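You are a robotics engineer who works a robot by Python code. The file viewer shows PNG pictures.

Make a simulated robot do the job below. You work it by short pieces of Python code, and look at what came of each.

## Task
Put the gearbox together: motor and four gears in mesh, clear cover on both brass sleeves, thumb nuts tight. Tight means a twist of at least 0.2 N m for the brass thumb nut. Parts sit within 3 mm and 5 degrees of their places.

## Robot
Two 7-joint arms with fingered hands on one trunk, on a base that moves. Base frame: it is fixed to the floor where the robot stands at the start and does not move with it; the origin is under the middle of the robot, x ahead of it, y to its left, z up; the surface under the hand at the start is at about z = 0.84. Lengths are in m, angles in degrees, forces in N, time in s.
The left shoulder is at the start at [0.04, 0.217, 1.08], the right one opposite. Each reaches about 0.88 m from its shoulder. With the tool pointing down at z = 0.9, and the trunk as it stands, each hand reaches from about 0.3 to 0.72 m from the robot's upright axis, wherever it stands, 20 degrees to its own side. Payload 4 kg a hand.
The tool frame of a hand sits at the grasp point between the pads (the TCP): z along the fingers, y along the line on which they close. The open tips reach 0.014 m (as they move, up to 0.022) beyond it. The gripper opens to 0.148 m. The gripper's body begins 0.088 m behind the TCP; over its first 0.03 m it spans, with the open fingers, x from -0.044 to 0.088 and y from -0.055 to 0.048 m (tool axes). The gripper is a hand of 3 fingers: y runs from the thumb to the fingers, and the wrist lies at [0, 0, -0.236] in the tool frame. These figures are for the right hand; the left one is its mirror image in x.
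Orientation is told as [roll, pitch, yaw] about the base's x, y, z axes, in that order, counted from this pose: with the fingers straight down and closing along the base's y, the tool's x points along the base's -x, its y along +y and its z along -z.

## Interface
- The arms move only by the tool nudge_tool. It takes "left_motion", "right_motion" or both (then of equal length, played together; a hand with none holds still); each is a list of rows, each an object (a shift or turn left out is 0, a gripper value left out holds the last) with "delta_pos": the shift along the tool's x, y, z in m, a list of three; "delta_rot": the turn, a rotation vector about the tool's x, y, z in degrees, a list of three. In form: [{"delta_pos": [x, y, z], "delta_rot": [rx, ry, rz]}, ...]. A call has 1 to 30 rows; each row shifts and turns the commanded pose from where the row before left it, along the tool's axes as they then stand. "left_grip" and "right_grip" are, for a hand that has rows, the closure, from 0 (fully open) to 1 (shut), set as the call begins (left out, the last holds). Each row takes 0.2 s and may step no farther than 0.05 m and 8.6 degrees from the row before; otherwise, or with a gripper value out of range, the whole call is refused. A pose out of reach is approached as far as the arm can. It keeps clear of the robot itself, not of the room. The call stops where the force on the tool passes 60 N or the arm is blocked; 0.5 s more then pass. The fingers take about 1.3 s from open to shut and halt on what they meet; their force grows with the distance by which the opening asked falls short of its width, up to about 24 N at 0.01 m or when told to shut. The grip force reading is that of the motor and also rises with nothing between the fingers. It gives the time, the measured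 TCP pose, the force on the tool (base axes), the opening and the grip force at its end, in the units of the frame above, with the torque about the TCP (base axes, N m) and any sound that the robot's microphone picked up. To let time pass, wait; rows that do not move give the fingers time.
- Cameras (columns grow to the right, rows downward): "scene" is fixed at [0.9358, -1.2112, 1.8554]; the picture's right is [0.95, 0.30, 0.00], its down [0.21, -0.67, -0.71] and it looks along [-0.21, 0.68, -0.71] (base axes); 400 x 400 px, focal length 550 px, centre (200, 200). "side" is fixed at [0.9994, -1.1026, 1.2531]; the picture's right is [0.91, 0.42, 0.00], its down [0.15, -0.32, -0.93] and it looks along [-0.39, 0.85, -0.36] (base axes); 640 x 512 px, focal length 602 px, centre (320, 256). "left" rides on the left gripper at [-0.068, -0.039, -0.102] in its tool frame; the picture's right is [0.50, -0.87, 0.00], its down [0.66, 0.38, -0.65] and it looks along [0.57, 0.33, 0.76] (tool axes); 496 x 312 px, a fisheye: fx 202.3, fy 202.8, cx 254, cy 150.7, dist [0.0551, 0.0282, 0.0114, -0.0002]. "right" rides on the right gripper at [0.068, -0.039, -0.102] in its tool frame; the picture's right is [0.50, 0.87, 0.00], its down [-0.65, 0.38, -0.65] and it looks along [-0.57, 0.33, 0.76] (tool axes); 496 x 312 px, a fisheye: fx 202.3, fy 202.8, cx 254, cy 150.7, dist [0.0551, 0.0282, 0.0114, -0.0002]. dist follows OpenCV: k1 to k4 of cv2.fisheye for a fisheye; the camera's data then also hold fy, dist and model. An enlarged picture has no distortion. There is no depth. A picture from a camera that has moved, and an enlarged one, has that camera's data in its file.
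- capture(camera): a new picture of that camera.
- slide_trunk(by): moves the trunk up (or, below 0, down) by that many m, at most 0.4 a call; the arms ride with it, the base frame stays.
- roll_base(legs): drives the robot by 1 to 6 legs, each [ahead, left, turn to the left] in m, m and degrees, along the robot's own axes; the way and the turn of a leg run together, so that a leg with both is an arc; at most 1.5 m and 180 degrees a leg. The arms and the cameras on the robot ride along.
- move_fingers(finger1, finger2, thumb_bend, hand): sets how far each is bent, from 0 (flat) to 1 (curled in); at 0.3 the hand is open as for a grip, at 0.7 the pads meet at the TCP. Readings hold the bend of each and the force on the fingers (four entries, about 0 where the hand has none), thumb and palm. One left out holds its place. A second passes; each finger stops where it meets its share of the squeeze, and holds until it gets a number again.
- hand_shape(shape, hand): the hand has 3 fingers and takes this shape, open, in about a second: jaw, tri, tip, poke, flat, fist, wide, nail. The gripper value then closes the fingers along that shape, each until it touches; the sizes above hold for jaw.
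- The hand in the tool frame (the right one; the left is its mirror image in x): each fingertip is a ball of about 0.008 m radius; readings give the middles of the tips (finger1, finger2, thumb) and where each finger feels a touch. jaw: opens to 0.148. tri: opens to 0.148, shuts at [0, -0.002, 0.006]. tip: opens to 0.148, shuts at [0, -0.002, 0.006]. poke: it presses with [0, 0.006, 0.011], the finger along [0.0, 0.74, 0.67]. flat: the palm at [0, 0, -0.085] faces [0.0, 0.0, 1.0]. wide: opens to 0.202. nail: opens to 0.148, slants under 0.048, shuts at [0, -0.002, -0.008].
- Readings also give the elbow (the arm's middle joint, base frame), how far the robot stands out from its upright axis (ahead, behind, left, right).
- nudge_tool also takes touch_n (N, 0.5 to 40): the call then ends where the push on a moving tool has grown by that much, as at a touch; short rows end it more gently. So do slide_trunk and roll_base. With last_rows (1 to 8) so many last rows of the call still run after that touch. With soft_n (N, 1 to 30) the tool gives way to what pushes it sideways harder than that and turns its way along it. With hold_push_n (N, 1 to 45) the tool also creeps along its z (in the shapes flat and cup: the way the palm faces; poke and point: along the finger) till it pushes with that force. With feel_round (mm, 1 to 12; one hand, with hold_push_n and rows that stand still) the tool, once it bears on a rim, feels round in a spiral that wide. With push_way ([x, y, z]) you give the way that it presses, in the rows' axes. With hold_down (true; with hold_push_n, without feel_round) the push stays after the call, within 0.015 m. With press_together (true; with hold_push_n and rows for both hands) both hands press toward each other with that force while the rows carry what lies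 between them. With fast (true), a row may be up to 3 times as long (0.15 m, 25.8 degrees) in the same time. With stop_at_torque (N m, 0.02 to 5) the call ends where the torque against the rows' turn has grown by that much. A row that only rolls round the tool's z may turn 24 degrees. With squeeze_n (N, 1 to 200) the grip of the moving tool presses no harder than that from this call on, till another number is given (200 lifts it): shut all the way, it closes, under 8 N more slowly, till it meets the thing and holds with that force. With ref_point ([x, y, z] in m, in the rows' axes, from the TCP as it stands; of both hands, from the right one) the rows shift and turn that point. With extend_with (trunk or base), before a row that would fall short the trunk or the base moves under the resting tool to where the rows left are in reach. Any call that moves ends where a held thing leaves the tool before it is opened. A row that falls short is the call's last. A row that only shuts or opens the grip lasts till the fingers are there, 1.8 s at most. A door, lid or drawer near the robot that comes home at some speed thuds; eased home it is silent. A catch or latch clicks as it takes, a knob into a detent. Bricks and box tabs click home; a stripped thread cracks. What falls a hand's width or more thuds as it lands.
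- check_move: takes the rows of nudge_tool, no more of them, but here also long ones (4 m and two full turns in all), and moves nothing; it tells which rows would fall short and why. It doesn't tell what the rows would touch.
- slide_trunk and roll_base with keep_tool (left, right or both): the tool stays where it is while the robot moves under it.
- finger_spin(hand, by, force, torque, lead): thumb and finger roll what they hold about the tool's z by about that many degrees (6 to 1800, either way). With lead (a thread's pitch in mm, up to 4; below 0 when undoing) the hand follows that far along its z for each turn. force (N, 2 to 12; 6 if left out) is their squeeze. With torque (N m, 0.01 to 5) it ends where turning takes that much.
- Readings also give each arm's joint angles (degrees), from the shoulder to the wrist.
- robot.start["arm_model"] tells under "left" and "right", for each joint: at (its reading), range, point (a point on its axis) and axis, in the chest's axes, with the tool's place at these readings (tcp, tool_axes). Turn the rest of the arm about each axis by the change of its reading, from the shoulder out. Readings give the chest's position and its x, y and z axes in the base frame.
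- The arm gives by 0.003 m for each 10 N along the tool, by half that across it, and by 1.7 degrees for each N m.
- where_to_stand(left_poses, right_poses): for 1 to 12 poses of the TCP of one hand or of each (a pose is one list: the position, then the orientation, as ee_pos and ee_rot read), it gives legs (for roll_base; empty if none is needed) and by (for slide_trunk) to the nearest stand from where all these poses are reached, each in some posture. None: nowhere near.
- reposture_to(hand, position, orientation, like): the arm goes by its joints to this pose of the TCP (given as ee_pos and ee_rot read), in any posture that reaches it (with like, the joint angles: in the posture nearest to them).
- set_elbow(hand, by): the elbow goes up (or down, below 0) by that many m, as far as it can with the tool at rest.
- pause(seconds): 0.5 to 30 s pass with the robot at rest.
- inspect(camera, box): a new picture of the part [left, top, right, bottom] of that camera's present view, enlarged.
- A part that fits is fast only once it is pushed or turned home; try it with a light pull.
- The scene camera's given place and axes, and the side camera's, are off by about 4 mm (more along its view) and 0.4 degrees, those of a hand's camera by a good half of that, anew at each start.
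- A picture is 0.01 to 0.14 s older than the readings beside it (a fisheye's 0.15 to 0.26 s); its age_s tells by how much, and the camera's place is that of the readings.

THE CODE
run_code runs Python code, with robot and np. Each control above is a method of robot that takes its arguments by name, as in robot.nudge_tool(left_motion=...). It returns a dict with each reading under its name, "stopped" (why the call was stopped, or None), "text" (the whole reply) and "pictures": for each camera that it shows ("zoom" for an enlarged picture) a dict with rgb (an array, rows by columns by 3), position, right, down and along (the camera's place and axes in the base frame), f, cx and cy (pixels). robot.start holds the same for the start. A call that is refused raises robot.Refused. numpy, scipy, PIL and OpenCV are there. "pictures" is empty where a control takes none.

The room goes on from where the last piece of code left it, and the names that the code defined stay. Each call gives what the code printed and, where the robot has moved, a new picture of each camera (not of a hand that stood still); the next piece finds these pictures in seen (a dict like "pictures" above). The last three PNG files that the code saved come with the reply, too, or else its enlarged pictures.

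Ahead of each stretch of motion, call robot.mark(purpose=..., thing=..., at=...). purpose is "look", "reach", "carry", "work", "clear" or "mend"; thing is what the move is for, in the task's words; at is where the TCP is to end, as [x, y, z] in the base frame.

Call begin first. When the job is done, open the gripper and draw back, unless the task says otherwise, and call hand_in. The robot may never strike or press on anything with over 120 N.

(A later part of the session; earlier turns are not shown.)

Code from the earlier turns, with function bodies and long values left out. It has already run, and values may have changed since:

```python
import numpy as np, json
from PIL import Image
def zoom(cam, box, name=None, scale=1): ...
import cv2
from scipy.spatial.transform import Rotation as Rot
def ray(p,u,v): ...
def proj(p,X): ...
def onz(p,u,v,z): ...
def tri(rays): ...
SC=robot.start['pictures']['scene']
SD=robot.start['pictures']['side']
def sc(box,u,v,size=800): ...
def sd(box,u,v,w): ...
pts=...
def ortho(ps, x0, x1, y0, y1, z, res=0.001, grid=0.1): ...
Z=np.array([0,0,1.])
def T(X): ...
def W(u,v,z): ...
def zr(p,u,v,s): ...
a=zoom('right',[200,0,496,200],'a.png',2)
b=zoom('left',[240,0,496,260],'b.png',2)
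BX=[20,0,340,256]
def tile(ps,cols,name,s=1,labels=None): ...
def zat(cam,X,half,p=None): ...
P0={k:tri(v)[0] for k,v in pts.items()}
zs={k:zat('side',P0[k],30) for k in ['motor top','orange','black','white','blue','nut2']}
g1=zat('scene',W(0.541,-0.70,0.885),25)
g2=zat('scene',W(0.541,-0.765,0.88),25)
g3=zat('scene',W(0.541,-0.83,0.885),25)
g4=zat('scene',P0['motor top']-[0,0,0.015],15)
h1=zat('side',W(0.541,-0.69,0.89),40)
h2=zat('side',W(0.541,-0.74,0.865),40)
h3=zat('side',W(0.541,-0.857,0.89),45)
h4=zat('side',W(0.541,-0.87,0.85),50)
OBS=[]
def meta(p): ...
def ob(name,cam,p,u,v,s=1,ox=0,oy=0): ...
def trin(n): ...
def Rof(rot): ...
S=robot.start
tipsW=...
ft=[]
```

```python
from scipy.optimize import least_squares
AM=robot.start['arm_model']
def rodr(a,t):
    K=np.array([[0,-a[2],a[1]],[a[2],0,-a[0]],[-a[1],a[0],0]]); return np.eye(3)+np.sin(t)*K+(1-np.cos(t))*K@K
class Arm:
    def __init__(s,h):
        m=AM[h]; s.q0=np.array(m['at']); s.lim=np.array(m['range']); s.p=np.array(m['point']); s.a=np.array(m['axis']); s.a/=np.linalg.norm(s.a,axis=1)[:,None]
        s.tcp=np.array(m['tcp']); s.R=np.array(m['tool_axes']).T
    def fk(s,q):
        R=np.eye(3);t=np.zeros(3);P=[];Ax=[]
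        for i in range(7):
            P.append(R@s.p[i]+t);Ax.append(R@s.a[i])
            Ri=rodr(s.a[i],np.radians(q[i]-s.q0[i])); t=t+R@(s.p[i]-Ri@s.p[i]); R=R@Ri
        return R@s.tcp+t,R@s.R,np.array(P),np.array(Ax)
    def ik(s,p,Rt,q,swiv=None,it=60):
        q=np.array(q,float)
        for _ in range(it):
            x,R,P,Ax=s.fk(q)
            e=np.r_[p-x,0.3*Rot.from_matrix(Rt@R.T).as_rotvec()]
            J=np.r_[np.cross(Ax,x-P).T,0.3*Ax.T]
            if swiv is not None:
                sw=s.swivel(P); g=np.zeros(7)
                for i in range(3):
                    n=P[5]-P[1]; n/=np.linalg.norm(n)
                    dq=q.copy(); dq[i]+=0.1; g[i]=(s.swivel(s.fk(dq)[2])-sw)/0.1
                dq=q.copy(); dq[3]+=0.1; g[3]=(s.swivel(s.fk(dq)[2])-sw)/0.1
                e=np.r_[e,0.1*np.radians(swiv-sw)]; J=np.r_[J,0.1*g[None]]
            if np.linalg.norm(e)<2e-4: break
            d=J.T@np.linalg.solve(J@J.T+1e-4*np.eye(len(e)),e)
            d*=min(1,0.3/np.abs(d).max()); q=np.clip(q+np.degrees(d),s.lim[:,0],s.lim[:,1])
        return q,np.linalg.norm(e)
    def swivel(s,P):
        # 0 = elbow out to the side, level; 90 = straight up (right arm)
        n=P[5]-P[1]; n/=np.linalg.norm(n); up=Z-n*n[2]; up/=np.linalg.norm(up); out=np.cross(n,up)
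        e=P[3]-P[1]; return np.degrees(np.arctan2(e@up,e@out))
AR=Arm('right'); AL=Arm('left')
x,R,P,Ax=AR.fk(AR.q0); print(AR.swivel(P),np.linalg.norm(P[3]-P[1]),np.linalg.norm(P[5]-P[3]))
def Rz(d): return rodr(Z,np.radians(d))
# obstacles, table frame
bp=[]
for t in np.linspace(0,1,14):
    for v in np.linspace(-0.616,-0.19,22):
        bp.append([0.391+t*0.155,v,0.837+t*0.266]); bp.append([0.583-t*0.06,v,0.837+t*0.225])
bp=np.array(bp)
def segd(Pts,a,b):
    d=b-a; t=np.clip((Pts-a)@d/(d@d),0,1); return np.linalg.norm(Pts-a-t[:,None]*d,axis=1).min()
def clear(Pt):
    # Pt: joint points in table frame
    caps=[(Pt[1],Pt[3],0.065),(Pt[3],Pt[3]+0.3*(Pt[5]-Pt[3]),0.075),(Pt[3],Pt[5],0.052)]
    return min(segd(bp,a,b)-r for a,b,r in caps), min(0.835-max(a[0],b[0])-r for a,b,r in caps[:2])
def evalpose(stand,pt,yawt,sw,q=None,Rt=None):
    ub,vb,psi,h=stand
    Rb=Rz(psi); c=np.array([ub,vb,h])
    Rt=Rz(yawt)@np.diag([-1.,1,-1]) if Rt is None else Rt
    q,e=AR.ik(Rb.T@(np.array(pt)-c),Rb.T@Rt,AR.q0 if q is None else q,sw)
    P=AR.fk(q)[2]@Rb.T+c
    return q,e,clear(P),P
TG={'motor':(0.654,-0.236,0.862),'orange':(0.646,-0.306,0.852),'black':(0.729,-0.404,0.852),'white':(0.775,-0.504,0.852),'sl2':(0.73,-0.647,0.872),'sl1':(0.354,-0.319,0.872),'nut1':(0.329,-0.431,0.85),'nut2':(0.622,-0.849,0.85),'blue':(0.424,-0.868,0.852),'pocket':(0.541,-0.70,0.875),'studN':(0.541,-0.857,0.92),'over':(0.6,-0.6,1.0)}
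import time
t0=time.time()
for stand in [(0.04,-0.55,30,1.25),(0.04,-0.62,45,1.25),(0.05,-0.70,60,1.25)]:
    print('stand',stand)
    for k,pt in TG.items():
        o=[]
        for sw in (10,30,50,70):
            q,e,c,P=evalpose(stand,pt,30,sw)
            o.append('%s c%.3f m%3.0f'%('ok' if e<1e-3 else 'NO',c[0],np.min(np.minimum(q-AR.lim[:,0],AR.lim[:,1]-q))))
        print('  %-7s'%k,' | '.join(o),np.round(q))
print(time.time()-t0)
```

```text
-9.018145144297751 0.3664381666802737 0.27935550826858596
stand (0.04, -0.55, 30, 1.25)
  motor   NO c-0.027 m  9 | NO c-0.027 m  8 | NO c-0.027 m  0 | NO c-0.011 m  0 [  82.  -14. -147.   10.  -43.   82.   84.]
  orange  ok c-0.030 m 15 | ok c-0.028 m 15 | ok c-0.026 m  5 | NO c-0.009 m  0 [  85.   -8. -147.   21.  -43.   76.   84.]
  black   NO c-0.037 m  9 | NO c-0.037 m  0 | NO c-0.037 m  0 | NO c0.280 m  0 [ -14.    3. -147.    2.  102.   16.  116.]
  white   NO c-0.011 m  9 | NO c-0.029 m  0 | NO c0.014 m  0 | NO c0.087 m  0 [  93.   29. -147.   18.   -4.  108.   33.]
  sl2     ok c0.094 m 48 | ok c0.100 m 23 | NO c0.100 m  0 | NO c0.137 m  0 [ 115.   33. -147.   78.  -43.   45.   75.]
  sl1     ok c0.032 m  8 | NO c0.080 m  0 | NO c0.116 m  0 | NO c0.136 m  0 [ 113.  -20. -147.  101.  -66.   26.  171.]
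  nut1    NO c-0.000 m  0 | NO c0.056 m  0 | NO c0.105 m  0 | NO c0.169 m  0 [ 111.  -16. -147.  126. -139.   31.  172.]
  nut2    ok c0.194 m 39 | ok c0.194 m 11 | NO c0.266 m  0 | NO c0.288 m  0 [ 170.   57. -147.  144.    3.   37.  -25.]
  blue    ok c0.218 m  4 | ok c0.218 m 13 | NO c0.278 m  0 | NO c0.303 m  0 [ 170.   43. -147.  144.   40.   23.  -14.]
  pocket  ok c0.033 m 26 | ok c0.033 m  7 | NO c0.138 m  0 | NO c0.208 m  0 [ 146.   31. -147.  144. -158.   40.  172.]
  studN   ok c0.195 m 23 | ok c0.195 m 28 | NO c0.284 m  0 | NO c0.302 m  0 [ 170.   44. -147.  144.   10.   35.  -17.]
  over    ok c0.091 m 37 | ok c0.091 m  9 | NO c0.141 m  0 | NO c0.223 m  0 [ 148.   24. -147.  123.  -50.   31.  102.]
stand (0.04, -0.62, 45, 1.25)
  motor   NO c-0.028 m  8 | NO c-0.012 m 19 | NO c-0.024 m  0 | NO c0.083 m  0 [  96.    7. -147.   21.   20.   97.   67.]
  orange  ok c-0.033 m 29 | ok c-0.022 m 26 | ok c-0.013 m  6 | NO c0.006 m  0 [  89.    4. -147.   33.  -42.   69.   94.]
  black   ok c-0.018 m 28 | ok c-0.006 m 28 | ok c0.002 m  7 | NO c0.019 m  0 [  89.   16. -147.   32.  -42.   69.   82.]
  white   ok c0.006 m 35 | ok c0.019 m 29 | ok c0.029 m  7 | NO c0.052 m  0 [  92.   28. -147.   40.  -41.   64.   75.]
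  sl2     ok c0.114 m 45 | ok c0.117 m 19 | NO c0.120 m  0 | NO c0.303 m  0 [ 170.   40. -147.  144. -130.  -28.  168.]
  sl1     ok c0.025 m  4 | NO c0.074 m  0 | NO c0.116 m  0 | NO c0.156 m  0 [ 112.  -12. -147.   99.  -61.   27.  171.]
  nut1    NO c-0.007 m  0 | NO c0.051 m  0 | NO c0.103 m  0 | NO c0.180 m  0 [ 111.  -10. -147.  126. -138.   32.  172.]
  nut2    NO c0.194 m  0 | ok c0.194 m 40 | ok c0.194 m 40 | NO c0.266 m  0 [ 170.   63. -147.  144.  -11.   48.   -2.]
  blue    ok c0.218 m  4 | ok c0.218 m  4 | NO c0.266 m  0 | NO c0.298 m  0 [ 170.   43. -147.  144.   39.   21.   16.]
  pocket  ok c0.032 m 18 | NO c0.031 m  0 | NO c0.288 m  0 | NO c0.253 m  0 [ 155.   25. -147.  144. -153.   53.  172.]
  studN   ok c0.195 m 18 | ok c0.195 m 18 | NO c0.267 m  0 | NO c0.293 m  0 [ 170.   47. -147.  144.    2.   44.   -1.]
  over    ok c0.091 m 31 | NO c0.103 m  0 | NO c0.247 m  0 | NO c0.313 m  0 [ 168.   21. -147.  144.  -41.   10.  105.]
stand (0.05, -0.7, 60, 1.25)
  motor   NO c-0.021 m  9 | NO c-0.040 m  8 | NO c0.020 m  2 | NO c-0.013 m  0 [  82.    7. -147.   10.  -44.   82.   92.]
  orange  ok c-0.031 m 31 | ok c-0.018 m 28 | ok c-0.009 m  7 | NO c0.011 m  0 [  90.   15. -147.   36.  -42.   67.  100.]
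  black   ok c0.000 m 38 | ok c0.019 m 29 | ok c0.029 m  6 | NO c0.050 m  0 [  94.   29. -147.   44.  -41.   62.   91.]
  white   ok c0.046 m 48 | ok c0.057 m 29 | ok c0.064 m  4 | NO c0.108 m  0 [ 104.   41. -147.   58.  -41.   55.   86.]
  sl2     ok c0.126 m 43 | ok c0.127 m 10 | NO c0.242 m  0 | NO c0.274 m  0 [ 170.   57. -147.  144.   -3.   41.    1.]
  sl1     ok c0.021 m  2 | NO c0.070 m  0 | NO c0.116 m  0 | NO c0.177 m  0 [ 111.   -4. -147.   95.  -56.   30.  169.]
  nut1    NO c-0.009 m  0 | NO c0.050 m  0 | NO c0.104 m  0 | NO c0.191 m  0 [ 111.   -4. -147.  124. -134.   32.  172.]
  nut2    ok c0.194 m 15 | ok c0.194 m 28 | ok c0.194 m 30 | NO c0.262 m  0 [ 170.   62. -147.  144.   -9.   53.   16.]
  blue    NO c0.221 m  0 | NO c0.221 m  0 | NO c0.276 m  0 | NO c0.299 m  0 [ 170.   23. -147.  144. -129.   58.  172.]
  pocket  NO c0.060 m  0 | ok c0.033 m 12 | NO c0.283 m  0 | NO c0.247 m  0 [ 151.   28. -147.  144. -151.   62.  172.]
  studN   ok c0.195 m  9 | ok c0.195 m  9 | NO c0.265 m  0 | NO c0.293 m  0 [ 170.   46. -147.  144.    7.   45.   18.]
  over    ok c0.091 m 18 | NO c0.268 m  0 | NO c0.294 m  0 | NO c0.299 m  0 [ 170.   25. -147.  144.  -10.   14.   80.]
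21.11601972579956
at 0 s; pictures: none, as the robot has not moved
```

```python
def sp1(a,p,q):
    p=p-a*(a@p); q=q-a*(a@q); return np.arctan2(a@np.cross(p,q),p@q)
def dec3(a1,a2,a3,R):
    # R = R(a1,t1) R(a2,t2) R(a3,t3)
    p=a3; q=R@a3; c=a1@a2
    al=(c*(a2@p)-a1@q)/(c*c-1); be=(c*(a1@q)-a2@p)/(c*c-1); n=np.cross(a1,a2)
    g2=(1-al*al-be*be-2*al*be*c)/(n@n)
    if g2<0: return []
    out=[]
    for g in (np.sqrt(g2),-np.sqrt(g2)):
        z=al*a1+be*a2+g*n; t2=sp1(a2,p,z); t1=sp1(a1,z,q)
        R3=(rodr(a1,t1)@rodr(a2,t2)).T@R; w=np.cross(a3,a2)
        out.append(np.degrees([t1,t2,sp1(a3,w,R3@w)]))
    return out
wrap=lambda x:(x+180)%360-180
def prep(s):
    s.q4=np.linspace(2,144,285)
    s.wv=np.array([s.p[3]+rodr(s.a[3],np.radians(q-s.q0[3]))@(s.p[5]-s.p[3])-s.p[1] for q in s.q4]); s.wl=np.linalg.norm(s.wv,axis=1)
    s.wt=s.R.T@(s.p[5]-s.tcp)
prep(AR); print(AR.wl.max(),AR.q4[AR.wl.argmax()],AR.wt)
def frame(n,e):
    n=n/np.linalg.norm(n); e=e-n*(n@e); e/=np.linalg.norm(e); return np.c_[n,e,np.cross(n,e)]
def cik(s,p,Rt,sw):
    w=p+Rt@s.wt-s.p[1]; L=np.linalg.norm(w); i0=s.wl.argmax()
    if L>s.wl[i0] or L<s.wl[-1]: return []
    q4=np.interp(-L,-s.wl[i0:],s.q4[i0:]); R4=rodr(s.a[3],np.radians(q4-s.q0[3]))
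    w0=s.p[3]+R4@(s.p[5]-s.p[3])-s.p[1]
    n=w/L; up=Z-n*n[2]; up/=np.linalg.norm(up); out=np.cross(n,up)
    e=np.cos(np.radians(sw))*out+np.sin(np.radians(sw))*up
    Ru=frame(w,e)@frame(w0,s.p[3]-s.p[1]).T
    res=[]
    for t in dec3(*s.a[:3],Ru):
        for r in dec3(*s.a[4:],(Ru@R4).T@Rt@s.R.T):
            q=np.r_[t+s.q0[:3],q4,r+s.q0[4:]]; q=wrap(q)
            m=np.minimum(q-s.lim[:,0],s.lim[:,1]-q)
            res.append((q,m,s.p[1]+Ru@(s.p[3]-s.p[1]),s.p[1]+w))
    return res
D0=np.diag([-1.,1,-1])
def ev(stand,pt,Rt,sw):
    ub,vb,psi,h=stand; Rb=Rz(psi); c=np.array([ub,vb,h])
    rs=[r for r in cik(AR,Rb.T@(np.array(pt)-c),Rb.T@Rt,sw) if r[0][5]>0]
    if not rs: return None
    q,m,el,wr=max(rs,key=lambda r:r[1][:4].min())
    P=np.zeros((7,3)); P[1]=Rb@AR.p[1]+c; P[3]=Rb@el+c; P[5]=Rb@wr+c
    return q,m,clear(P),P
def score(stand,keys,sws=(-10,10,25,40)):
    o={}
    for k in keys:
        best=(-1,None)
        for sw in sws:
            r=ev(stand,TG[k],Rz(30)@D0,sw)
            if r is None or r[1][:4].min()<6 or r[0][3]<22: continue
            if r[2][0]>best[0]: best=(r[2][0],sw)
        o[k]=best
    return o
t0=time.time()
for psi,ub in ((30,0.03),(45,0.035),(60,0.05),(75,0.08),(90,0.115)):
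    for vb in (-0.3,-0.4,-0.5,-0.6,-0.7):
        for h in (1.24,1.32):
            o=score((ub,vb,psi,h),TG)
            print(psi,vb,h,' '.join('%s:%s'%(k[:4]+k[-1],'--' if v[1] is None else '%d'%(v[0]*1000)) for k,v in o.items()))
print(time.time()-t0)
```

```text
0.6457933689948426 11.0 [ 0.0001  0.     -0.2357]
30 -0.3 1.24 motor:30 orane:23 black:23 white:6 sl22:27 sl11:-- nut11:-- nut22:132 bluee:218 pockt:32 studN:194 overr:91
30 -0.3 1.32 motor:32 orane:26 black:30 white:-- sl22:30 sl11:46 nut11:-- nut22:107 bluee:218 pockt:32 studN:194 overr:91
30 -0.4 1.24 motor:10 orane:19 black:17 white:6 sl22:60 sl11:86 nut11:-- nut22:187 bluee:218 pockt:32 studN:194 overr:91
30 -0.4 1.32 motor:13 orane:20 black:18 white:-- sl22:61 sl11:60 nut11:34 nut22:183 bluee:218 pockt:32 studN:194 overr:91
30 -0.5 1.24 motor:-- orane:-4 black:-15 white:-- sl22:85 sl11:99 nut11:72 nut22:193 bluee:218 pockt:32 studN:194 overr:91
30 -0.5 1.32 motor:-- orane:-- black:-- white:-- sl22:83 sl11:109 nut11:50 nut22:193 bluee:218 pockt:32 studN:194 overr:91
30 -0.6 1.24 motor:-- orane:-- black:-- white:-- sl22:98 sl11:110 nut11:93 nut22:193 bluee:218 pockt:32 studN:194 overr:91
30 -0.6 1.32 motor:-- orane:-- black:-- white:-- sl22:92 sl11:116 nut11:102 nut22:193 bluee:218 pockt:32 studN:194 overr:91
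30 -0.7 1.24 motor:-- orane:-- black:-- white:-- sl22:96 sl11:80 nut11:109 nut22:193 bluee:-- pockt:32 studN:194 overr:91
30 -0.7 1.32 motor:-- orane:-- black:-- white:-- sl22:73 sl11:-- nut11:122 nut22:193 bluee:218 pockt:32 studN:194 overr:91
45 -0.3 1.24 motor:30 orane:20 black:21 white:36 sl22:41 sl11:-- nut11:-- nut22:119 bluee:218 pockt:32 studN:191 overr:91
45 -0.3 1.32 motor:46 orane:37 black:57 white:44 sl22:48 sl11:-- nut11:-- nut22:97 bluee:218 pockt:32 studN:192 overr:91
45 -0.4 1.24 motor:41 orane:36 black:50 white:46 sl22:76 sl11:-- nut11:-- nut22:183 bluee:218 pockt:32 studN:194 overr:91
45 -0.4 1.32 motor:42 orane:36 black:58 white:53 sl22:81 sl11:36 nut11:-- nut22:178 bluee:218 pockt:32 studN:194 overr:91
45 -0.5 1.24 motor:13 orane:29 black:42 white:46 sl22:99 sl11:84 nut11:-- nut22:193 bluee:218 pockt:32 studN:194 overr:91
45 -0.5 1.32 motor:16 orane:29 black:45 white:49 sl22:104 sl11:92 nut11:23 nut22:193 bluee:218 pockt:32 studN:194 overr:91
45 -0.6 1.24 motor:-- orane:-7 black:8 white:26 sl22:113 sl11:95 nut11:73 nut22:193 bluee:-- pockt:32 studN:194 overr:91
45 -0.6 1.32 motor:-- orane:-- black:-- white:-- sl22:114 sl11:107 nut11:49 nut22:193 bluee:218 pockt:32 studN:194 overr:91
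45 -0.7 1.24 motor:-- orane:-- black:-- white:-- sl22:118 sl11:106 nut11:91 nut22:193 bluee:-- pockt:32 studN:194 overr:91
45 -0.7 1.32 motor:-- orane:-- black:-- white:-- sl22:116 sl11:116 nut11:103 nut22:193 bluee:218 pockt:32 studN:194 overr:91
60 -0.3 1.24 motor:52 orane:41 black:61 white:51 sl22:43 sl11:-- nut11:-- nut22:89 bluee:-- pockt:-- studN:-- overr:91
60 -0.3 1.32 motor:53 orane:43 black:73 white:62 sl22:35 sl11:-- nut11:-- nut22:58 bluee:-- pockt:32 studN:183 overr:91
60 -0.4 1.24 motor:50 orane:41 black:73 white:67 sl22:80 sl11:-- nut11:-- nut22:171 bluee:-- pockt:32 studN:-- overr:91
60 -0.4 1.32 motor:53 orane:45 black:83 white:77 sl22:88 sl11:-- nut11:-- nut22:163 bluee:-- pockt:32 studN:-- overr:91
60 -0.5 1.24 motor:48 orane:41 black:57 white:57 sl22:108 sl11:26 nut11:-- nut22:193 bluee:-- pockt:32 studN:-- overr:91
60 -0.5 1.32 motor:48 orane:43 black:83 white:85 sl22:111 sl11:38 nut11:-- nut22:192 bluee:-- pockt:32 studN:194 overr:91
60 -0.6 1.24 motor:15 orane:37 black:64 white:78 sl22:121 sl11:84 nut11:11 nut22:193 bluee:-- pockt:32 studN:194 overr:91
60 -0.6 1.32 motor:13 orane:35 black:67 white:82 sl22:122 sl11:93 nut11:26 nut22:193 bluee:218 pockt:32 studN:194 overr:91
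60 -0.7 1.24 motor:-- orane:-12 black:25 white:61 sl22:127 sl11:91 nut11:76 nut22:193 bluee:-- pockt:32 studN:194 overr:91
60 -0.7 1.32 motor:-- orane:-- black:-- white:50 sl22:127 sl11:105 nut11:86 nut22:193 bluee:218 pockt:32 studN:194 overr:91
75 -0.3 1.24 motor:55 orane:44 black:68 white:58 sl22:41 sl11:-- nut11:-- nut22:-- bluee:-- pockt:-- studN:-- overr:--
75 -0.3 1.32 motor:55 orane:1 black:80 white:44 sl22:54 sl11:-- nut11:-- nut22:-- bluee:-- pockt:-- studN:-- overr:--
75 -0.4 1.24 motor:56 orane:48 black:87 white:79 sl22:77 sl11:-- nut11:-- nut22:-- bluee:-- pockt:-- studN:-- overr:--
75 -0.4 1.32 motor:56 orane:48 black:33 white:27 sl22:87 sl11:-- nut11:-- nut22:-- bluee:-- pockt:-- studN:-- overr:--
75 -0.5 1.24 motor:56 orane:49 black:97 white:93 sl22:109 sl11:-- nut11:-- nut22:-- bluee:-- pockt:-- studN:-- overr:--
75 -0.5 1.32 motor:56 orane:48 black:109 white:82 sl22:113 sl11:16 nut11:-- nut22:-- bluee:-- pockt:-- studN:-- overr:91
75 -0.6 1.24 motor:53 orane:48 black:64 white:96 sl22:124 sl11:29 nut11:-- nut22:-- bluee:-- pockt:-- studN:-- overr:91
75 -0.6 1.32 motor:52 orane:48 black:107 white:116 sl22:126 sl11:42 nut11:2 nut22:193 bluee:218 pockt:32 studN:-- overr:91
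75 -0.7 1.24 motor:15 orane:42 black:82 white:98 sl22:131 sl11:82 nut11:18 nut22:193 bluee:-- pockt:-- studN:-- overr:91
75 -0.7 1.32 motor:3 orane:40 black:87 white:110 sl22:132 sl11:94 nut11:32 nut22:193 bluee:218 pockt:32 studN:-- overr:91
90 -0.3 1.24 motor:55 orane:43 black:-- white:-- sl22:-- sl11:-- nut11:-- nut22:-- bluee:-- pockt:-- studN:-- overr:--
90 -0.3 1.32 motor:56 orane:33 black:79 white:-- sl22:-- sl11:-- nut11:-- nut22:-- bluee:-- pockt:-- studN:-- overr:--
90 -0.4 1.24 motor:56 orane:49 black:90 white:80 sl22:-- sl11:-- nut11:-- nut22:-- bluee:-- pockt:-- studN:-- overr:--
90 -0.4 1.32 motor:56 orane:-43 black:101 white:92 sl22:-- sl11:-- nut11:-- nut22:-- bluee:-- pockt:-- studN:-- overr:--
90 -0.5 1.24 motor:56 orane:49 black:98 white:97 sl22:-- sl11:-- nut11:-- nut22:-- bluee:-- pockt:-- studN:-- overr:--
90 -0.5 1.32 motor:56 orane:49 black:121 white:114 sl22:-- sl11:-- nut11:-- nut22:-- bluee:-- pockt:-- studN:-- overr:--
90 -0.6 1.24 motor:56 orane:49 black:95 white:95 sl22:123 sl11:-- nut11:-- nut22:-- bluee:-- pockt:-- studN:-- overr:--
90 -0.6 1.32 motor:56 orane:49 black:108 white:132 sl22:125 sl11:27 nut11:-- nut22:-- bluee:-- pockt:32 studN:-- overr:--
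90 -0.7 1.24 motor:55 orane:49 black:91 white:104 sl22:132 sl11:33 nut11:-- nut22:-- bluee:-- pockt:-- studN:-- overr:--
90 -0.7 1.32 motor:54 orane:49 black:123 white:122 sl22:133 sl11:85 nut11:16 nut22:-- bluee:-- pockt:32 studN:-- overr:--
6.603869199752808
at 0 s; pictures: none, as the robot has not moved
```

```python
# motor heading from the scene zoom
e1=T(onz(g4,(797-600)/1.5,(874-600)/1.5,0.861)); e2=T(onz(g4,(868-600)/1.5,(923-600)/1.5,0.861)); print(e1,e2,np.degrees(np.arctan2(*(e2-e1)[1::-1])),np.linalg.norm(e2-e1))
def dims(p,X,px): return px*((X-p['position'])@p['along'])/p['f']
print('blue',dims(zs['blue'],P0['blue'],451),dims(zs['blue'],P0['blue'],163),'orange',dims(zs['orange'],P0['orange'],285),'black',dims(zs['black'],P0['black'],355),'white',dims(zs['white'],P0['white'],269),'nut',dims(zs['nut2'],P0['nut2'],270))
st=(0.02,-0.43,48,1.28)
for k,yts in {'motor':(45,105),'orange':(30,),'black':(30,),'white':(0,-90),'pocket':(30,90,150),'studN':(30,90),'blue':(30,),'sl2':(30,),'nut2':(30,)}.items():
    for yt in yts:
        for sw in (10,25,40):
            r=ev(st,TG[k],Rz(yt)@D0,sw)
            print(k,yt,sw,None if r is None else (np.round(r[0]),round(r[2][0],3),np.round(r[3][3],2)))
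```

```text
[ 0.6382 -0.2362  0.861 ] [ 0.6471 -0.2478  0.861 ] -52.532422751788815 0.014631900950098574
blue 0.044595046770167866 0.016117500273918766 orange 0.05078025587695006 black 0.05791993896346938 white 0.0398372918728621 nut 0.026855053302407984
motor 45 10 (array([  74.,   40.,  -97.,   65., -117.,   82.,   96.]), np.float64(0.0), array([ 0.55, -0.48,  1.2 ]))
motor 45 25 (array([  83.,   38., -116.,   65., -101.,   71.,   99.]), np.float64(0.022), array([ 0.56, -0.46,  1.23]))
motor 45 40 (array([  90.,   34., -134.,   65.,  -84.,   60.,  100.]), np.float64(0.037), array([ 0.55, -0.44,  1.26]))
motor 105 10 (array([  74.,   40.,  -97.,   65., -117.,   82.,   36.]), np.float64(0.0), array([ 0.55, -0.48,  1.2 ]))
motor 105 25 (array([  83.,   38., -116.,   65., -101.,   71.,   39.]), np.float64(0.022), array([ 0.56, -0.46,  1.23]))
motor 105 40 (array([  90.,   34., -134.,   65.,  -84.,   60.,   40.]), np.float64(0.037), array([ 0.55, -0.44,  1.26]))
orange 30 10 (array([  70.,   51.,  -94.,   78., -122.,   81.,  114.]), np.float64(-0.003), array([ 0.56, -0.55,  1.19]))
orange 30 25 (array([  82.,   49., -116.,   78., -107.,   68.,  119.]), np.float64(0.024), array([ 0.57, -0.53,  1.23]))
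orange 30 40 (array([  92.,   44., -136.,   78.,  -91.,   55.,  122.]), np.float64(0.034), array([ 0.57, -0.5 ,  1.27]))
black 30 10 (array([  65.,   58.,  -87.,   65., -117.,   81.,   92.]), np.float64(0.006), array([ 0.56, -0.6 ,  1.19]))
black 30 25 (array([  78.,   57., -111.,   65., -101.,   70.,   95.]), np.float64(0.031), array([ 0.56, -0.58,  1.23]))
black 30 40 (array([  88.,   53., -133.,   65.,  -85.,   59.,   96.]), np.float64(0.049), array([ 0.57, -0.56,  1.25]))
white 0 10 (array([  59.,   63.,  -78.,   53., -114.,   82.,  103.]), np.float64(0.004), array([ 0.55, -0.63,  1.19]))
white 0 25 (array([  72.,   63., -104.,   53.,  -98.,   72.,  105.]), np.float64(0.027), array([ 0.56, -0.62,  1.21]))
white 0 40 (array([  83.,   61., -127.,   53.,  -80.,   64.,  105.]), np.float64(0.046), array([ 0.56, -0.61,  1.24]))
white -90 10 (array([  59.,   63.,  -78.,   53., -114.,   82., -167.]), np.float64(0.004), array([ 0.55, -0.63,  1.19]))
white -90 25 (array([  72.,   63., -104.,   53.,  -98.,   72., -165.]), np.float64(0.027), array([ 0.56, -0.62,  1.21]))
white -90 40 (array([  83.,   61., -127.,   53.,  -80.,   64., -165.]), np.float64(0.046), array([ 0.56, -0.61,  1.24]))
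pocket 30 10 (array([ 110.,  120., -132.,  114., -135.,   86.,   84.]), np.float64(0.033), array([ 0.35, -0.88,  1.21]))
pocket 30 25 (array([  91.,  114., -126.,  114., -125.,   69.,   94.]), np.float64(0.033), array([ 0.38, -0.87,  1.26]))
pocket 30 40 (array([  64.,  108., -111.,  114., -117.,   53.,  104.]), np.float64(0.033), array([ 0.41, -0.85,  1.31]))
pocket 90 10 (array([ 110.,  120., -132.,  114., -135.,   86.,   24.]), np.float64(0.033), array([ 0.35, -0.88,  1.21]))
pocket 90 25 (array([  91.,  114., -126.,  114., -125.,   69.,   34.]), np.float64(0.033), array([ 0.38, -0.87,  1.26]))
pocket 90 40 (array([  64.,  108., -111.,  114., -117.,   53.,   44.]), np.float64(0.033), array([ 0.41, -0.85,  1.31]))
pocket 150 10 (array([ 110.,  120., -132.,  114., -135.,   86.,  -36.]), np.float64(0.033), array([ 0.35, -0.88,  1.21]))
pocket 150 25 (array([  91.,  113., -126.,  114., -125.,   69.,  -26.]), np.float64(0.033), array([ 0.38, -0.87,  1.26]))
pocket 150 40 (array([  64.,  108., -111.,  114., -117.,   53.,  -16.]), np.float64(0.033), array([ 0.41, -0.85,  1.31]))
studN 30 10 (array([  98.,  131., -114.,   98., -123.,   87.,   51.]), np.float64(0.195), array([ 0.28, -0.9 ,  1.24]))
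studN 30 25 (array([  83.,  127., -114.,   98., -110.,   72.,   58.]), np.float64(0.195), array([ 0.3 , -0.9 ,  1.29]))
studN 30 40 (array([  68.,  123., -112.,   98.,  -96.,   57.,   61.]), np.float64(0.195), array([ 0.33, -0.89,  1.34]))
studN 90 10 (array([  98.,  131., -114.,   98., -123.,   87.,   -9.]), np.float64(0.195), array([ 0.28, -0.9 ,  1.24]))
studN 90 25 (array([  83.,  127., -114.,   98., -110.,   72.,   -2.]), np.float64(0.195), array([ 0.3 , -0.9 ,  1.29]))
studN 90 40 (array([  68.,  123., -112.,   98.,  -96.,   57.,    1.]), np.float64(0.195), array([ 0.33, -0.89,  1.34]))
blue 30 10 (array([ 104.,  149., -123.,  108., -134.,   83.,   50.]), np.float64(0.218), array([ 0.17, -0.9 ,  1.19]))
blue 30 25 (array([  94.,  143., -128.,  108., -124.,   67.,   60.]), np.float64(0.218), array([ 0.2 , -0.91,  1.24]))
blue 30 40 (array([  83.,  136., -132.,  108., -115.,   52.,   69.]), np.float64(0.218), array([ 0.24, -0.91,  1.29]))
sl2 30 10 (array([   6.,   79.,  -24.,   70., -118.,   83.,   68.]), np.float64(0.058), array([ 0.49, -0.76,  1.2 ]))
sl2 30 25 (array([  49.,   84.,  -79.,   70., -103.,   71.,   72.]), np.float64(0.071), array([ 0.51, -0.75,  1.24]))
sl2 30 40 (array([ 104.,   81., -148.,   70.,  -86.,   59.,   73.]), np.float64(0.081), array([ 0.52, -0.73,  1.27]))
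nut2 30 10 (array([ 117.,  119., -134.,   75., -121.,   81.,   47.]), np.float64(0.186), array([ 0.36, -0.87,  1.19]))
nut2 30 25 (array([ 104.,  113., -134.,   75., -105.,   68.,   52.]), np.float64(0.186), array([ 0.38, -0.86,  1.23]))
nut2 30 40 (array([  87.,  108., -132.,   75.,  -89.,   56.,   54.]), np.float64(0.185), array([ 0.41, -0.85,  1.27]))
at 0 s; pictures: none, as the robot has not moved
```

```python
RT=Rz(20.7)   # table -> base
LAST=dict(robot.start)
def upd(r,show=True):
    global LAST
    LAST=r
    if show: status(r)
    return r
def pose(r=None):
    r=r or LAST
    return RT.T@np.array(r['right_ee_pos']), RT.T@Rof(r['right_ee_rot'])
def eul(Rt): return Rot.from_matrix(RT@Rt@D0).as_euler('xyz',degrees=True)
def status(r):
    p,R=pose(r); e=Rot.from_matrix(R@D0).as_euler('xyz',degrees=True)
    q=np.array(r['right_joint angles']); P=AR.fk(q)[2]
    ca=np.array(r['chest axes']).T; Pt=(P@ca.T+r['chest position'])@RT
    print('t',r['clock'],'stopped',r['stopped'],'| p',p,'rpy',np.round(e,1),'w',r['right_width'],'grip',r['right_finger_force'])
    print('  F',np.round(RT.T@np.array(r['right_contact_force']),1),'M',np.round(RT.T@np.array(r['right_moment']),2),'q',q,'sw %.0f'%AR.swivel(P),'elbow',np.round(T(r['right_elbow']),3),'clr',np.round(clear(Pt),3),'chest z',r['chest position'][2])
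    print('  tips',r['right_fingertips'],'ff',r['right_finger forces'],'bend',r['right_bend'])
    extra=[k for k in r if k not in robot.start]
    if extra: print('  extra',{k:r[k] for k in extra})
def leg_to(ub,vb,psi):
    x,y,hd=LAST['robot x, y, heading']; d=Rz(-hd)@(W(ub,vb,0)-[x,y,0]); th=psi+20.7-hd
    k=1 if abs(th)<1e-3 else np.radians(th/2)/np.sin(np.radians(th/2))
    d=k*Rz(-th/2)@d; return [float(d[0]),float(d[1]),float(th)]
robot.mark(purpose='reach',thing='motor',at=W(0.654,-0.236,0.862).tolist())
r=upd(robot.slide_trunk(by=0.19))
lg=leg_to(0.015,-0.43,46); print(lg)
r=upd(robot.roll_base(legs=[lg])); print(r['text'])
x,y,hd=r['robot x, y, heading']; print(T([x,y,0]),hd-20.7)
```

```text
t 2.9 stopped None | p [ 0.3075 -0.3313  1.2288] rpy [  0.1   0.  -20.8] w 0.1479 grip 0.1
  F [ 0.  -0.5  1.1] M [0. 0. 0.] q [ 108.5   43.5  -75.9  113.5 -119.1  138.6  112.6] sw -9 elbow [ 0.13  -0.527  1.371] clr [0.385 0.577] chest z 1.269
  tips [[0.071, 0.0407, 0.0064], [-0.0712, 0.0413, 0.0057], [0.0004, -0.0823, 0.0063]] ff [0.1, 0.1, 0.0, 0.0, 0.0, 0.0] bend [0.3, 0.3, 0.3]
[-0.08461829823061515, -0.444580733107627, 66.5]
t 6.1 stopped None | p [ 0.4479 -0.2711  1.2305] rpy [ 0.2  0.2 48.2] w 0.1479 grip 0.1
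  F [-1.1  0.6  0.5] M [ 0.03 -0.02 -0.03] q [ 108.7   43.3  -76.   113.3 -119.   138.8  112.5] sw -9 elbow [ 0.563 -0.506  1.369] clr [0.185 0.195] chest z 1.2695
  tips [[0.071, 0.0407, 0.0064], [-0.0712, 0.0413, 0.0057], [0.0004, -0.0823, 0.0063]] ff [0.0, 0.1, 0.1, 0.1, 0.0, 0.1] bend [0.3, 0.3, 0.3]
  extra {'cut short': 'leg 1'}
clock: 6.1
left_ee_pos: [0.1829, 0.0518, 1.2647]
left_ee_rot: [0.2, 0.1, 68.8]
left_contact_force: [-0.6, -0.7, 0.1]
left_moment: [0.03, 0.04, -0.03]
left_width: 0.1479
left_finger_force: 0.1
left_shape: jaw
left_bend: [0.3, 0.3, 0.3]
left_finger forces: [0.0, 0.0, 0.0, 0.1, 0.1, 0.0]
left_fingertips: [[-0.0703, 0.0405, 0.0063], [0.0709, 0.041, 0.0059], [0.0005, -0.0817, 0.0059]]
left_joint angles: [120.1, 36.3, -87.8, 104.5, -107.2, 128.5, -64.1]
left_elbow: [-0.0899, 0.0353, 1.4284]
right_ee_pos: [0.5148, -0.0953, 1.2305]
right_ee_rot: [0.2, 0.2, 68.9]
right_contact_force: [-1.2, 0.2, 0.5]
right_moment: [0.04, -0.01, -0.03]
right_width: 0.1479
right_finger_force: 0.1
right_shape: jaw
right_bend: [0.3, 0.3, 0.3]
right_finger forces: [0.0, 0.1, 0.1, 0.1, 0.0, 0.1]
right_fingertips: [[0.071, 0.0407, 0.0064], [-0.0712, 0.0413, 0.0057], [0.0004, -0.0823, 0.0063]]
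right_joint angles: [108.7, 43.3, -76.0, 113.3, -119.0, 138.8, 112.5]
right_elbow: [0.7056, -0.2745, 1.3689]
trunk travel left (down, up): [-0.44, 0.065]
robot x, y, heading: [0.1795, -0.4003, 68.8]
stands out: [0.518, 0.276, 0.47, 0.519]
chest position: [0.1816, -0.3953, 1.2695]
chest axes: [[0.3616, 0.9323, -0.0038], [-0.9323, 0.3617, 0.0019], [0.0032, 0.0029, 1.0]]
cut short: leg 1
[ 0.0264 -0.4379  0.    ] 48.099999999999994
at 6 s; pictures: scene, right, left, side
```

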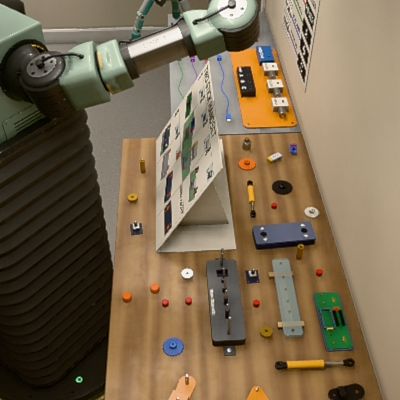

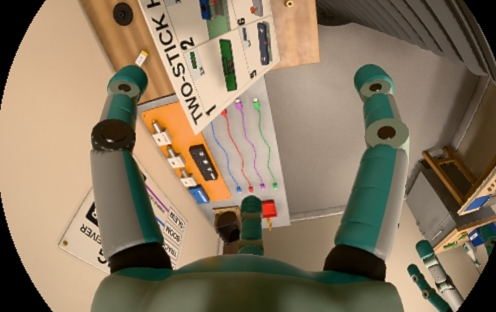

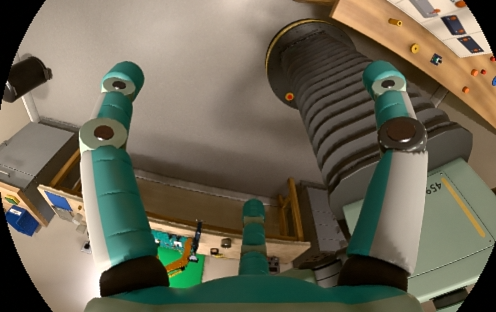

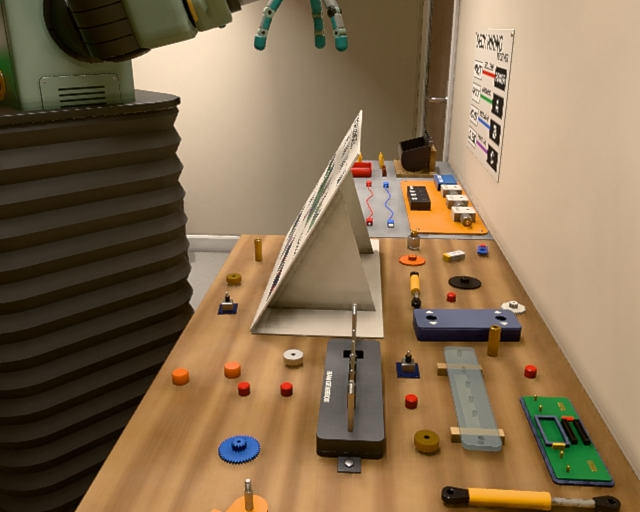

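```python
from scipy.spatial.transform import Slerp
CMD=None
def Ry_(yt,tilt=0,az=0):
    # tool down with table yaw yt; tilt: wrist leans toward azimuth az
    ax=np.array([-np.sin(np.radians(az)),np.cos(np.radians(az)),0])
    return rodr(ax,np.radians(tilt))@Rz(yt)@D0
def path(p0,R0,wps,step=0.035,astep=6.5,blend=0.05,nmin=3,rot_span=(0,1)):
    P=[np.array(p0,float)]+[np.array(w,float) for w in wps[0]]; R1=wps[1]
    pts=[P[0]]
    for i in range(1,len(P)-1):
        a,b,c=P[i-1],P[i],P[i+1]; la,lc=np.linalg.norm(a-b),np.linalg.norm(c-b)
        A_=b+(a-b)/la*min(blend,la*0.5); C_=b+(c-b)/lc*min(blend,lc*0.5)
        for t in np.linspace(0,1,12): pts.append((1-t)**2*A_+2*t*(1-t)*b+t*t*C_)
    pts.append(P[-1]); pts=np.array(pts)
    s=np.r_[0,np.cumsum(np.linalg.norm(np.diff(pts,axis=0),axis=1))]; L=s[-1]
    rv=Rot.from_matrix(R0.T@R1).as_rotvec(); ang=np.degrees(np.linalg.norm(rv))
    n=max(nmin,int(np.ceil(max(L/step,ang/astep/(rot_span[1]-rot_span[0]))))+2)
    w=np.minimum(1,np.minimum(np.arange(1,n+1),np.arange(n,0,-1)*0.8)/2.5); f=np.cumsum(w)/w.sum()
    out=[]
    for t in f:
        p=np.array([np.interp(t*L,s,pts[:,k]) for k in range(3)]) if L>1e-9 else P[-1]
        g=np.clip((t-rot_span[0])/(rot_span[1]-rot_span[0]),0,1)
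        out.append((p,R0@Rot.from_rotvec(rv*g).as_matrix()))
    return out
def rows_of(p0,R0,ps):
    rows=[]
    for p,R in ps:
        rows.append({'delta_pos':(R0.T@(p-p0)).tolist(),'delta_rot':np.degrees(Rot.from_matrix(R0.T@R).as_rotvec()).tolist()}); p0,R0=p,R
    return rows
def gcl(w): return float(np.clip(1-w/0.148,0,1))
def go(wps,R=None,width=None,check=False,step=0.035,astep=6.5,blend=0.05,nmin=3,rot_span=(0,1),still=0,show=True,**kw):
    p0,R0=pose(); R=R0 if R is None else R
    rows=rows_of(p0,R0,path(p0,R0,(wps,R),step,astep,blend,nmin,rot_span))+[{'delta_pos':[0,0,0]}]*still
    if check:
        c=robot.check_move(right_motion=rows); print(len(rows),'rows',c['text']); return c
    if width is not None: kw['right_grip']=gcl(width)
    r=upd(robot.nudge_tool(right_motion=rows,**kw),show)
    if show: print('  err mm',np.round((pose()[0]-np.array(wps[-1]))*1000,2),'deg',np.round(np.degrees(Rot.from_matrix(pose()[1]@R.T).as_rotvec()),2))
    return r
wp=[(0.658,-0.245,1.20),(0.658,-0.243,1.0)]
go(wp,Ry_(37.5),check=True)
r=go(wp,Ry_(37.5),width=0.062)
```

```text
14 rows every row is in reach
right fingertips at the last pose, as now bent (base frame): [[0.628, -0.035, 0.995], [0.703, 0.086, 0.996], [0.77, -0.039, 0.996]]
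t 10.2 stopped None | p [ 0.6554 -0.2456  1.0019] rpy [ 0.   0.1 37.6] w 0.0617 grip 0.0
  F [-0.4 -0.9  0. ] M [0.   0.01 0.01] q [  84.2   47.5  -85.5   80.4 -128.8  108.6   98.4] sw -2 elbow [ 0.575 -0.518  1.245] clr [0.071 0.159] chest z 1.2693
  tips [[0.0337, 0.0186, 0.0064], [-0.0336, 0.0194, 0.006], [-0.0003, -0.0383, 0.0063]] ff [0.1, 0.1, 0.1, 0.1, 0.0, 0.0] bend [0.53, 0.53, 0.53]
  extra {"right joints allow a turn about the tool's z of": [90.0, -280.0]}
  err mm [-2.61 -2.62  1.9 ] deg [-0.06  0.08  0.1 ]
at 10 s; pictures: scene, right, side
```

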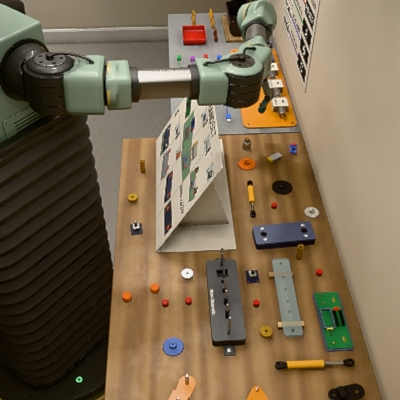

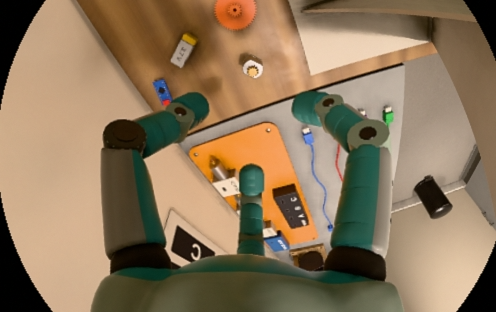

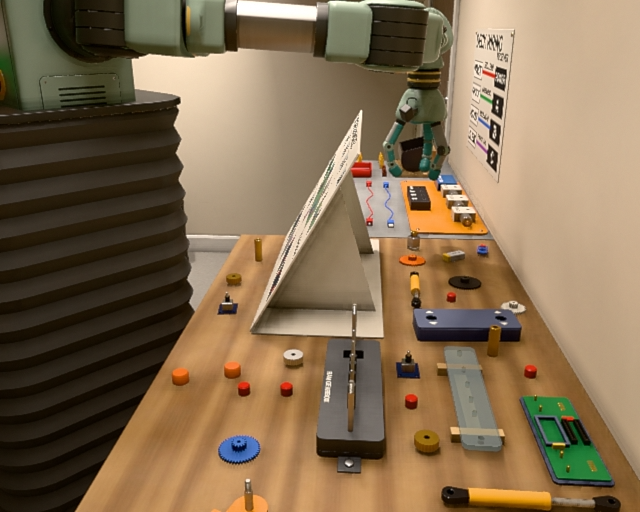

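```python
def hz(X,half=30,cam='right'):
    p=robot.capture(camera=cam)['pictures'][cam]
    u,v=proj(p,X); u=float(np.clip(u,half,496-half)); v=float(np.clip(v,half,312-half))
    q=zoom(cam,[int(round(u-half)),int(round(v-half)),int(round(u-half))+2*half,int(round(v-half))+2*half])
    q['tcp']=np.array(LAST['right_ee_pos']); q['Rtool']=Rof(LAST['right_ee_rot'])
    return q
k1=zat('side',W(0.655,-0.245,1.06),62)
k2=zat('scene',W(0.655,-0.245,1.02),30)
tile([k1],1,'a.png',2)
m1=hz(W(0.654,-0.237,0.86),26); m2=hz(W(0.646,-0.306,0.845),26); m3=hz(np.array([0.79,0.165,0.845]),60); m4=hz(W(0.60,-0.19,0.84),60)
tile([m1,m2,m3,m4],2,'b.png',1.2)
print(meta(m1))
```

```text
{'position': array([ 0.6975, -0.0759,  1.1045]), 'right': array([-0.9996,  0.0286,  0.0017]), 'down': array([0.0228, 0.7572, 0.6528]), 'along': array([ 0.0174,  0.6525, -0.7576]), 'f': 1691.9, 'cx': 220.3, 'cy': 926.2, 'age_s': 0.194, 'tcp': array([0.6999, 0.0019, 1.0019]), 'Rtool': array([[-0.5255, -0.8508, -0.0009],
       [-0.8508,  0.5255, -0.0015],
       [ 0.0017, -0.    , -1.    ]])}
at 10 s; pictures: a.png, b.png
```

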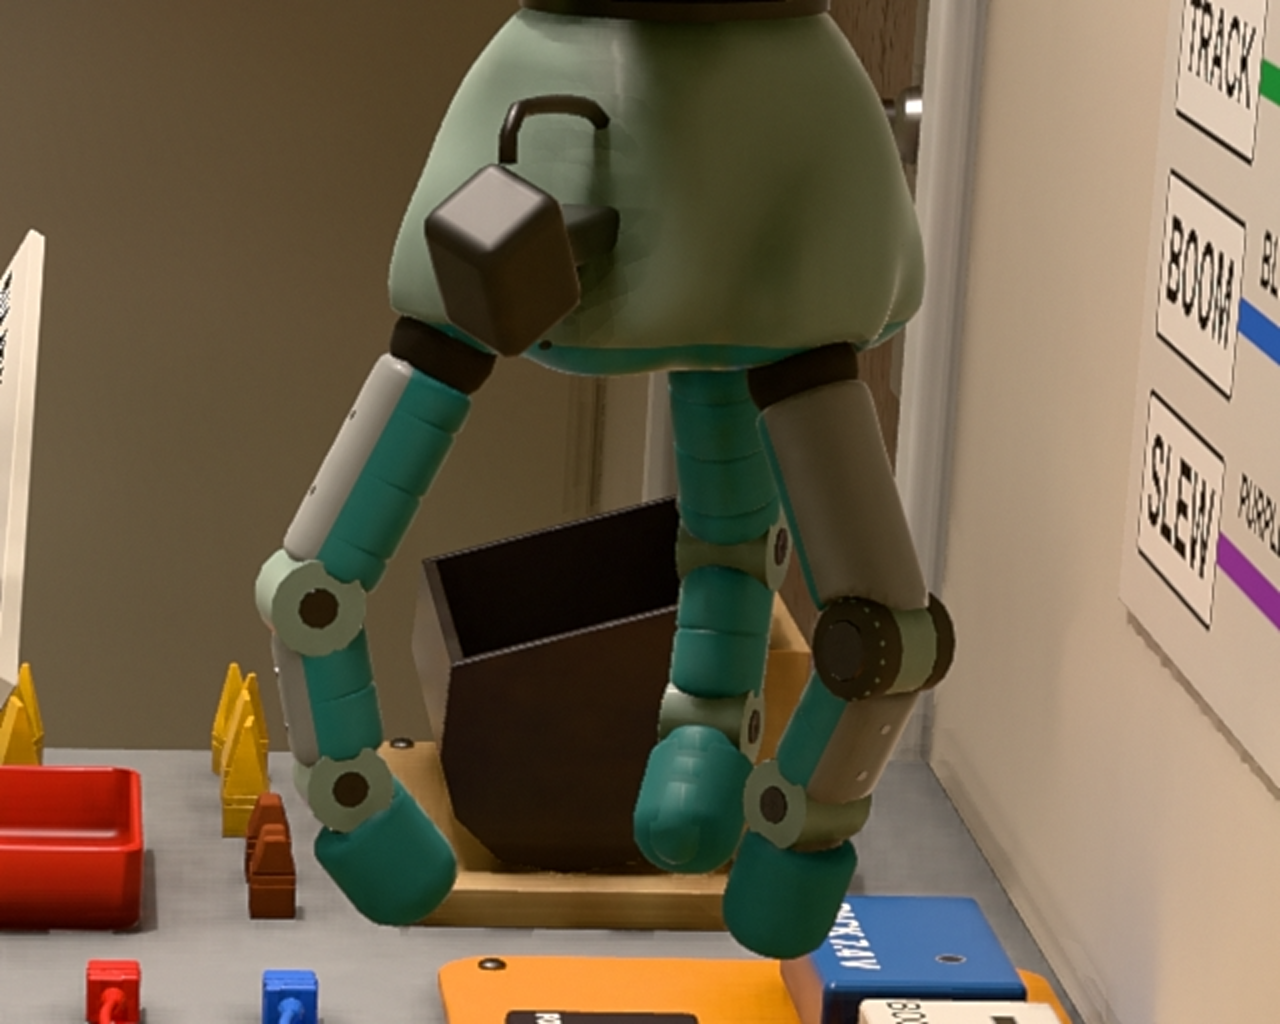

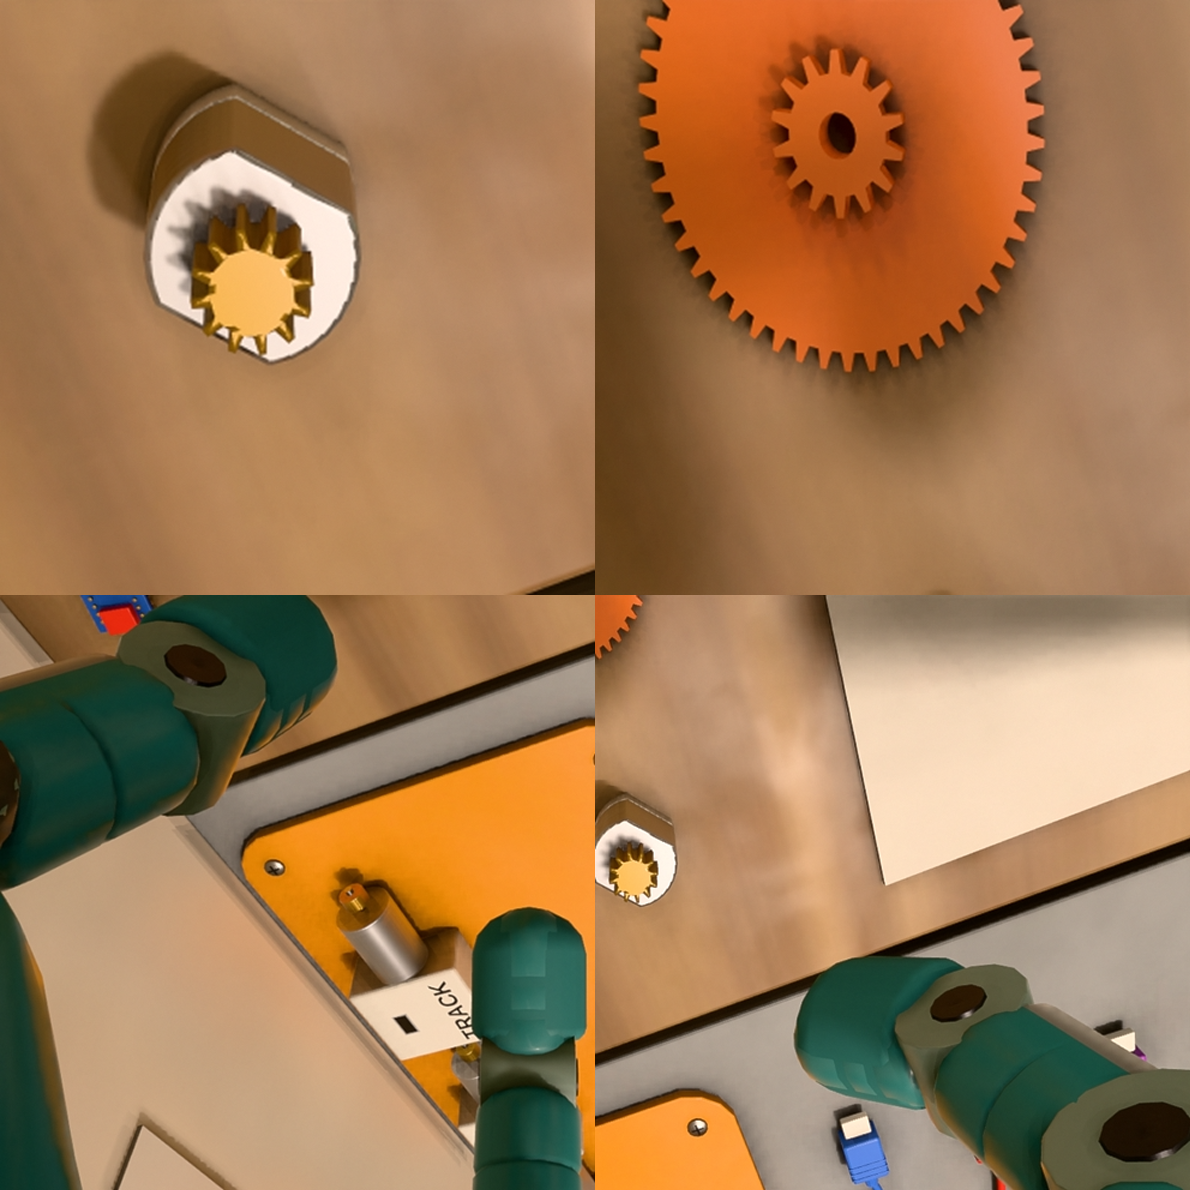

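```python
def camtool(p,r):
    R=Rof(r['right_ee_rot']); return R.T@(p['position']-np.array(r['right_ee_pos'])), R.T@np.c_[p['right'],p['down'],p['along']]
print(camtool(robot.start['pictures']['right'],robot.start)); print(camtool(m1,LAST)); print(camtool(seen['right'],LAST))
r=robot.capture(camera='right'); print(r.keys()); print(r['text'])
s1_=zat('scene',W(0.70,-0.26,0.84),40); s2_=zat('scene',np.array([0.70,0.13,0.84]),40)
s3_=zat('side',W(0.72,-0.15,0.85),56); s4_=zat('scene',W(0.646,-0.306,0.845),15)
tile([s1_,s2_,s4_],2,'a.png',1.5); tile([s3_],1,'b.png',2)
```

```text
(array([ 0.0689, -0.0405, -0.1054]), array([[ 0.5018, -0.6549, -0.565 ],
       [ 0.865 ,  0.3787,  0.3292],
       [-0.0016, -0.6539,  0.7565]]))
(array([ 0.0676, -0.0388, -0.1025]), array([[ 0.5009, -0.6551, -0.5656],
       [ 0.8655,  0.3785,  0.3281],
       [-0.0008, -0.6539,  0.7566]]))
(array([ 0.0676, -0.0388, -0.1025]), array([[ 0.5009, -0.6551, -0.5656],
       [ 0.8655,  0.3785,  0.3281],
       [-0.0008, -0.6539,  0.7566]]))
dict_keys(['stopped', 'text', 'taken', 'pictures'])
taken
at 10 s; pictures: a.png, b.png
```

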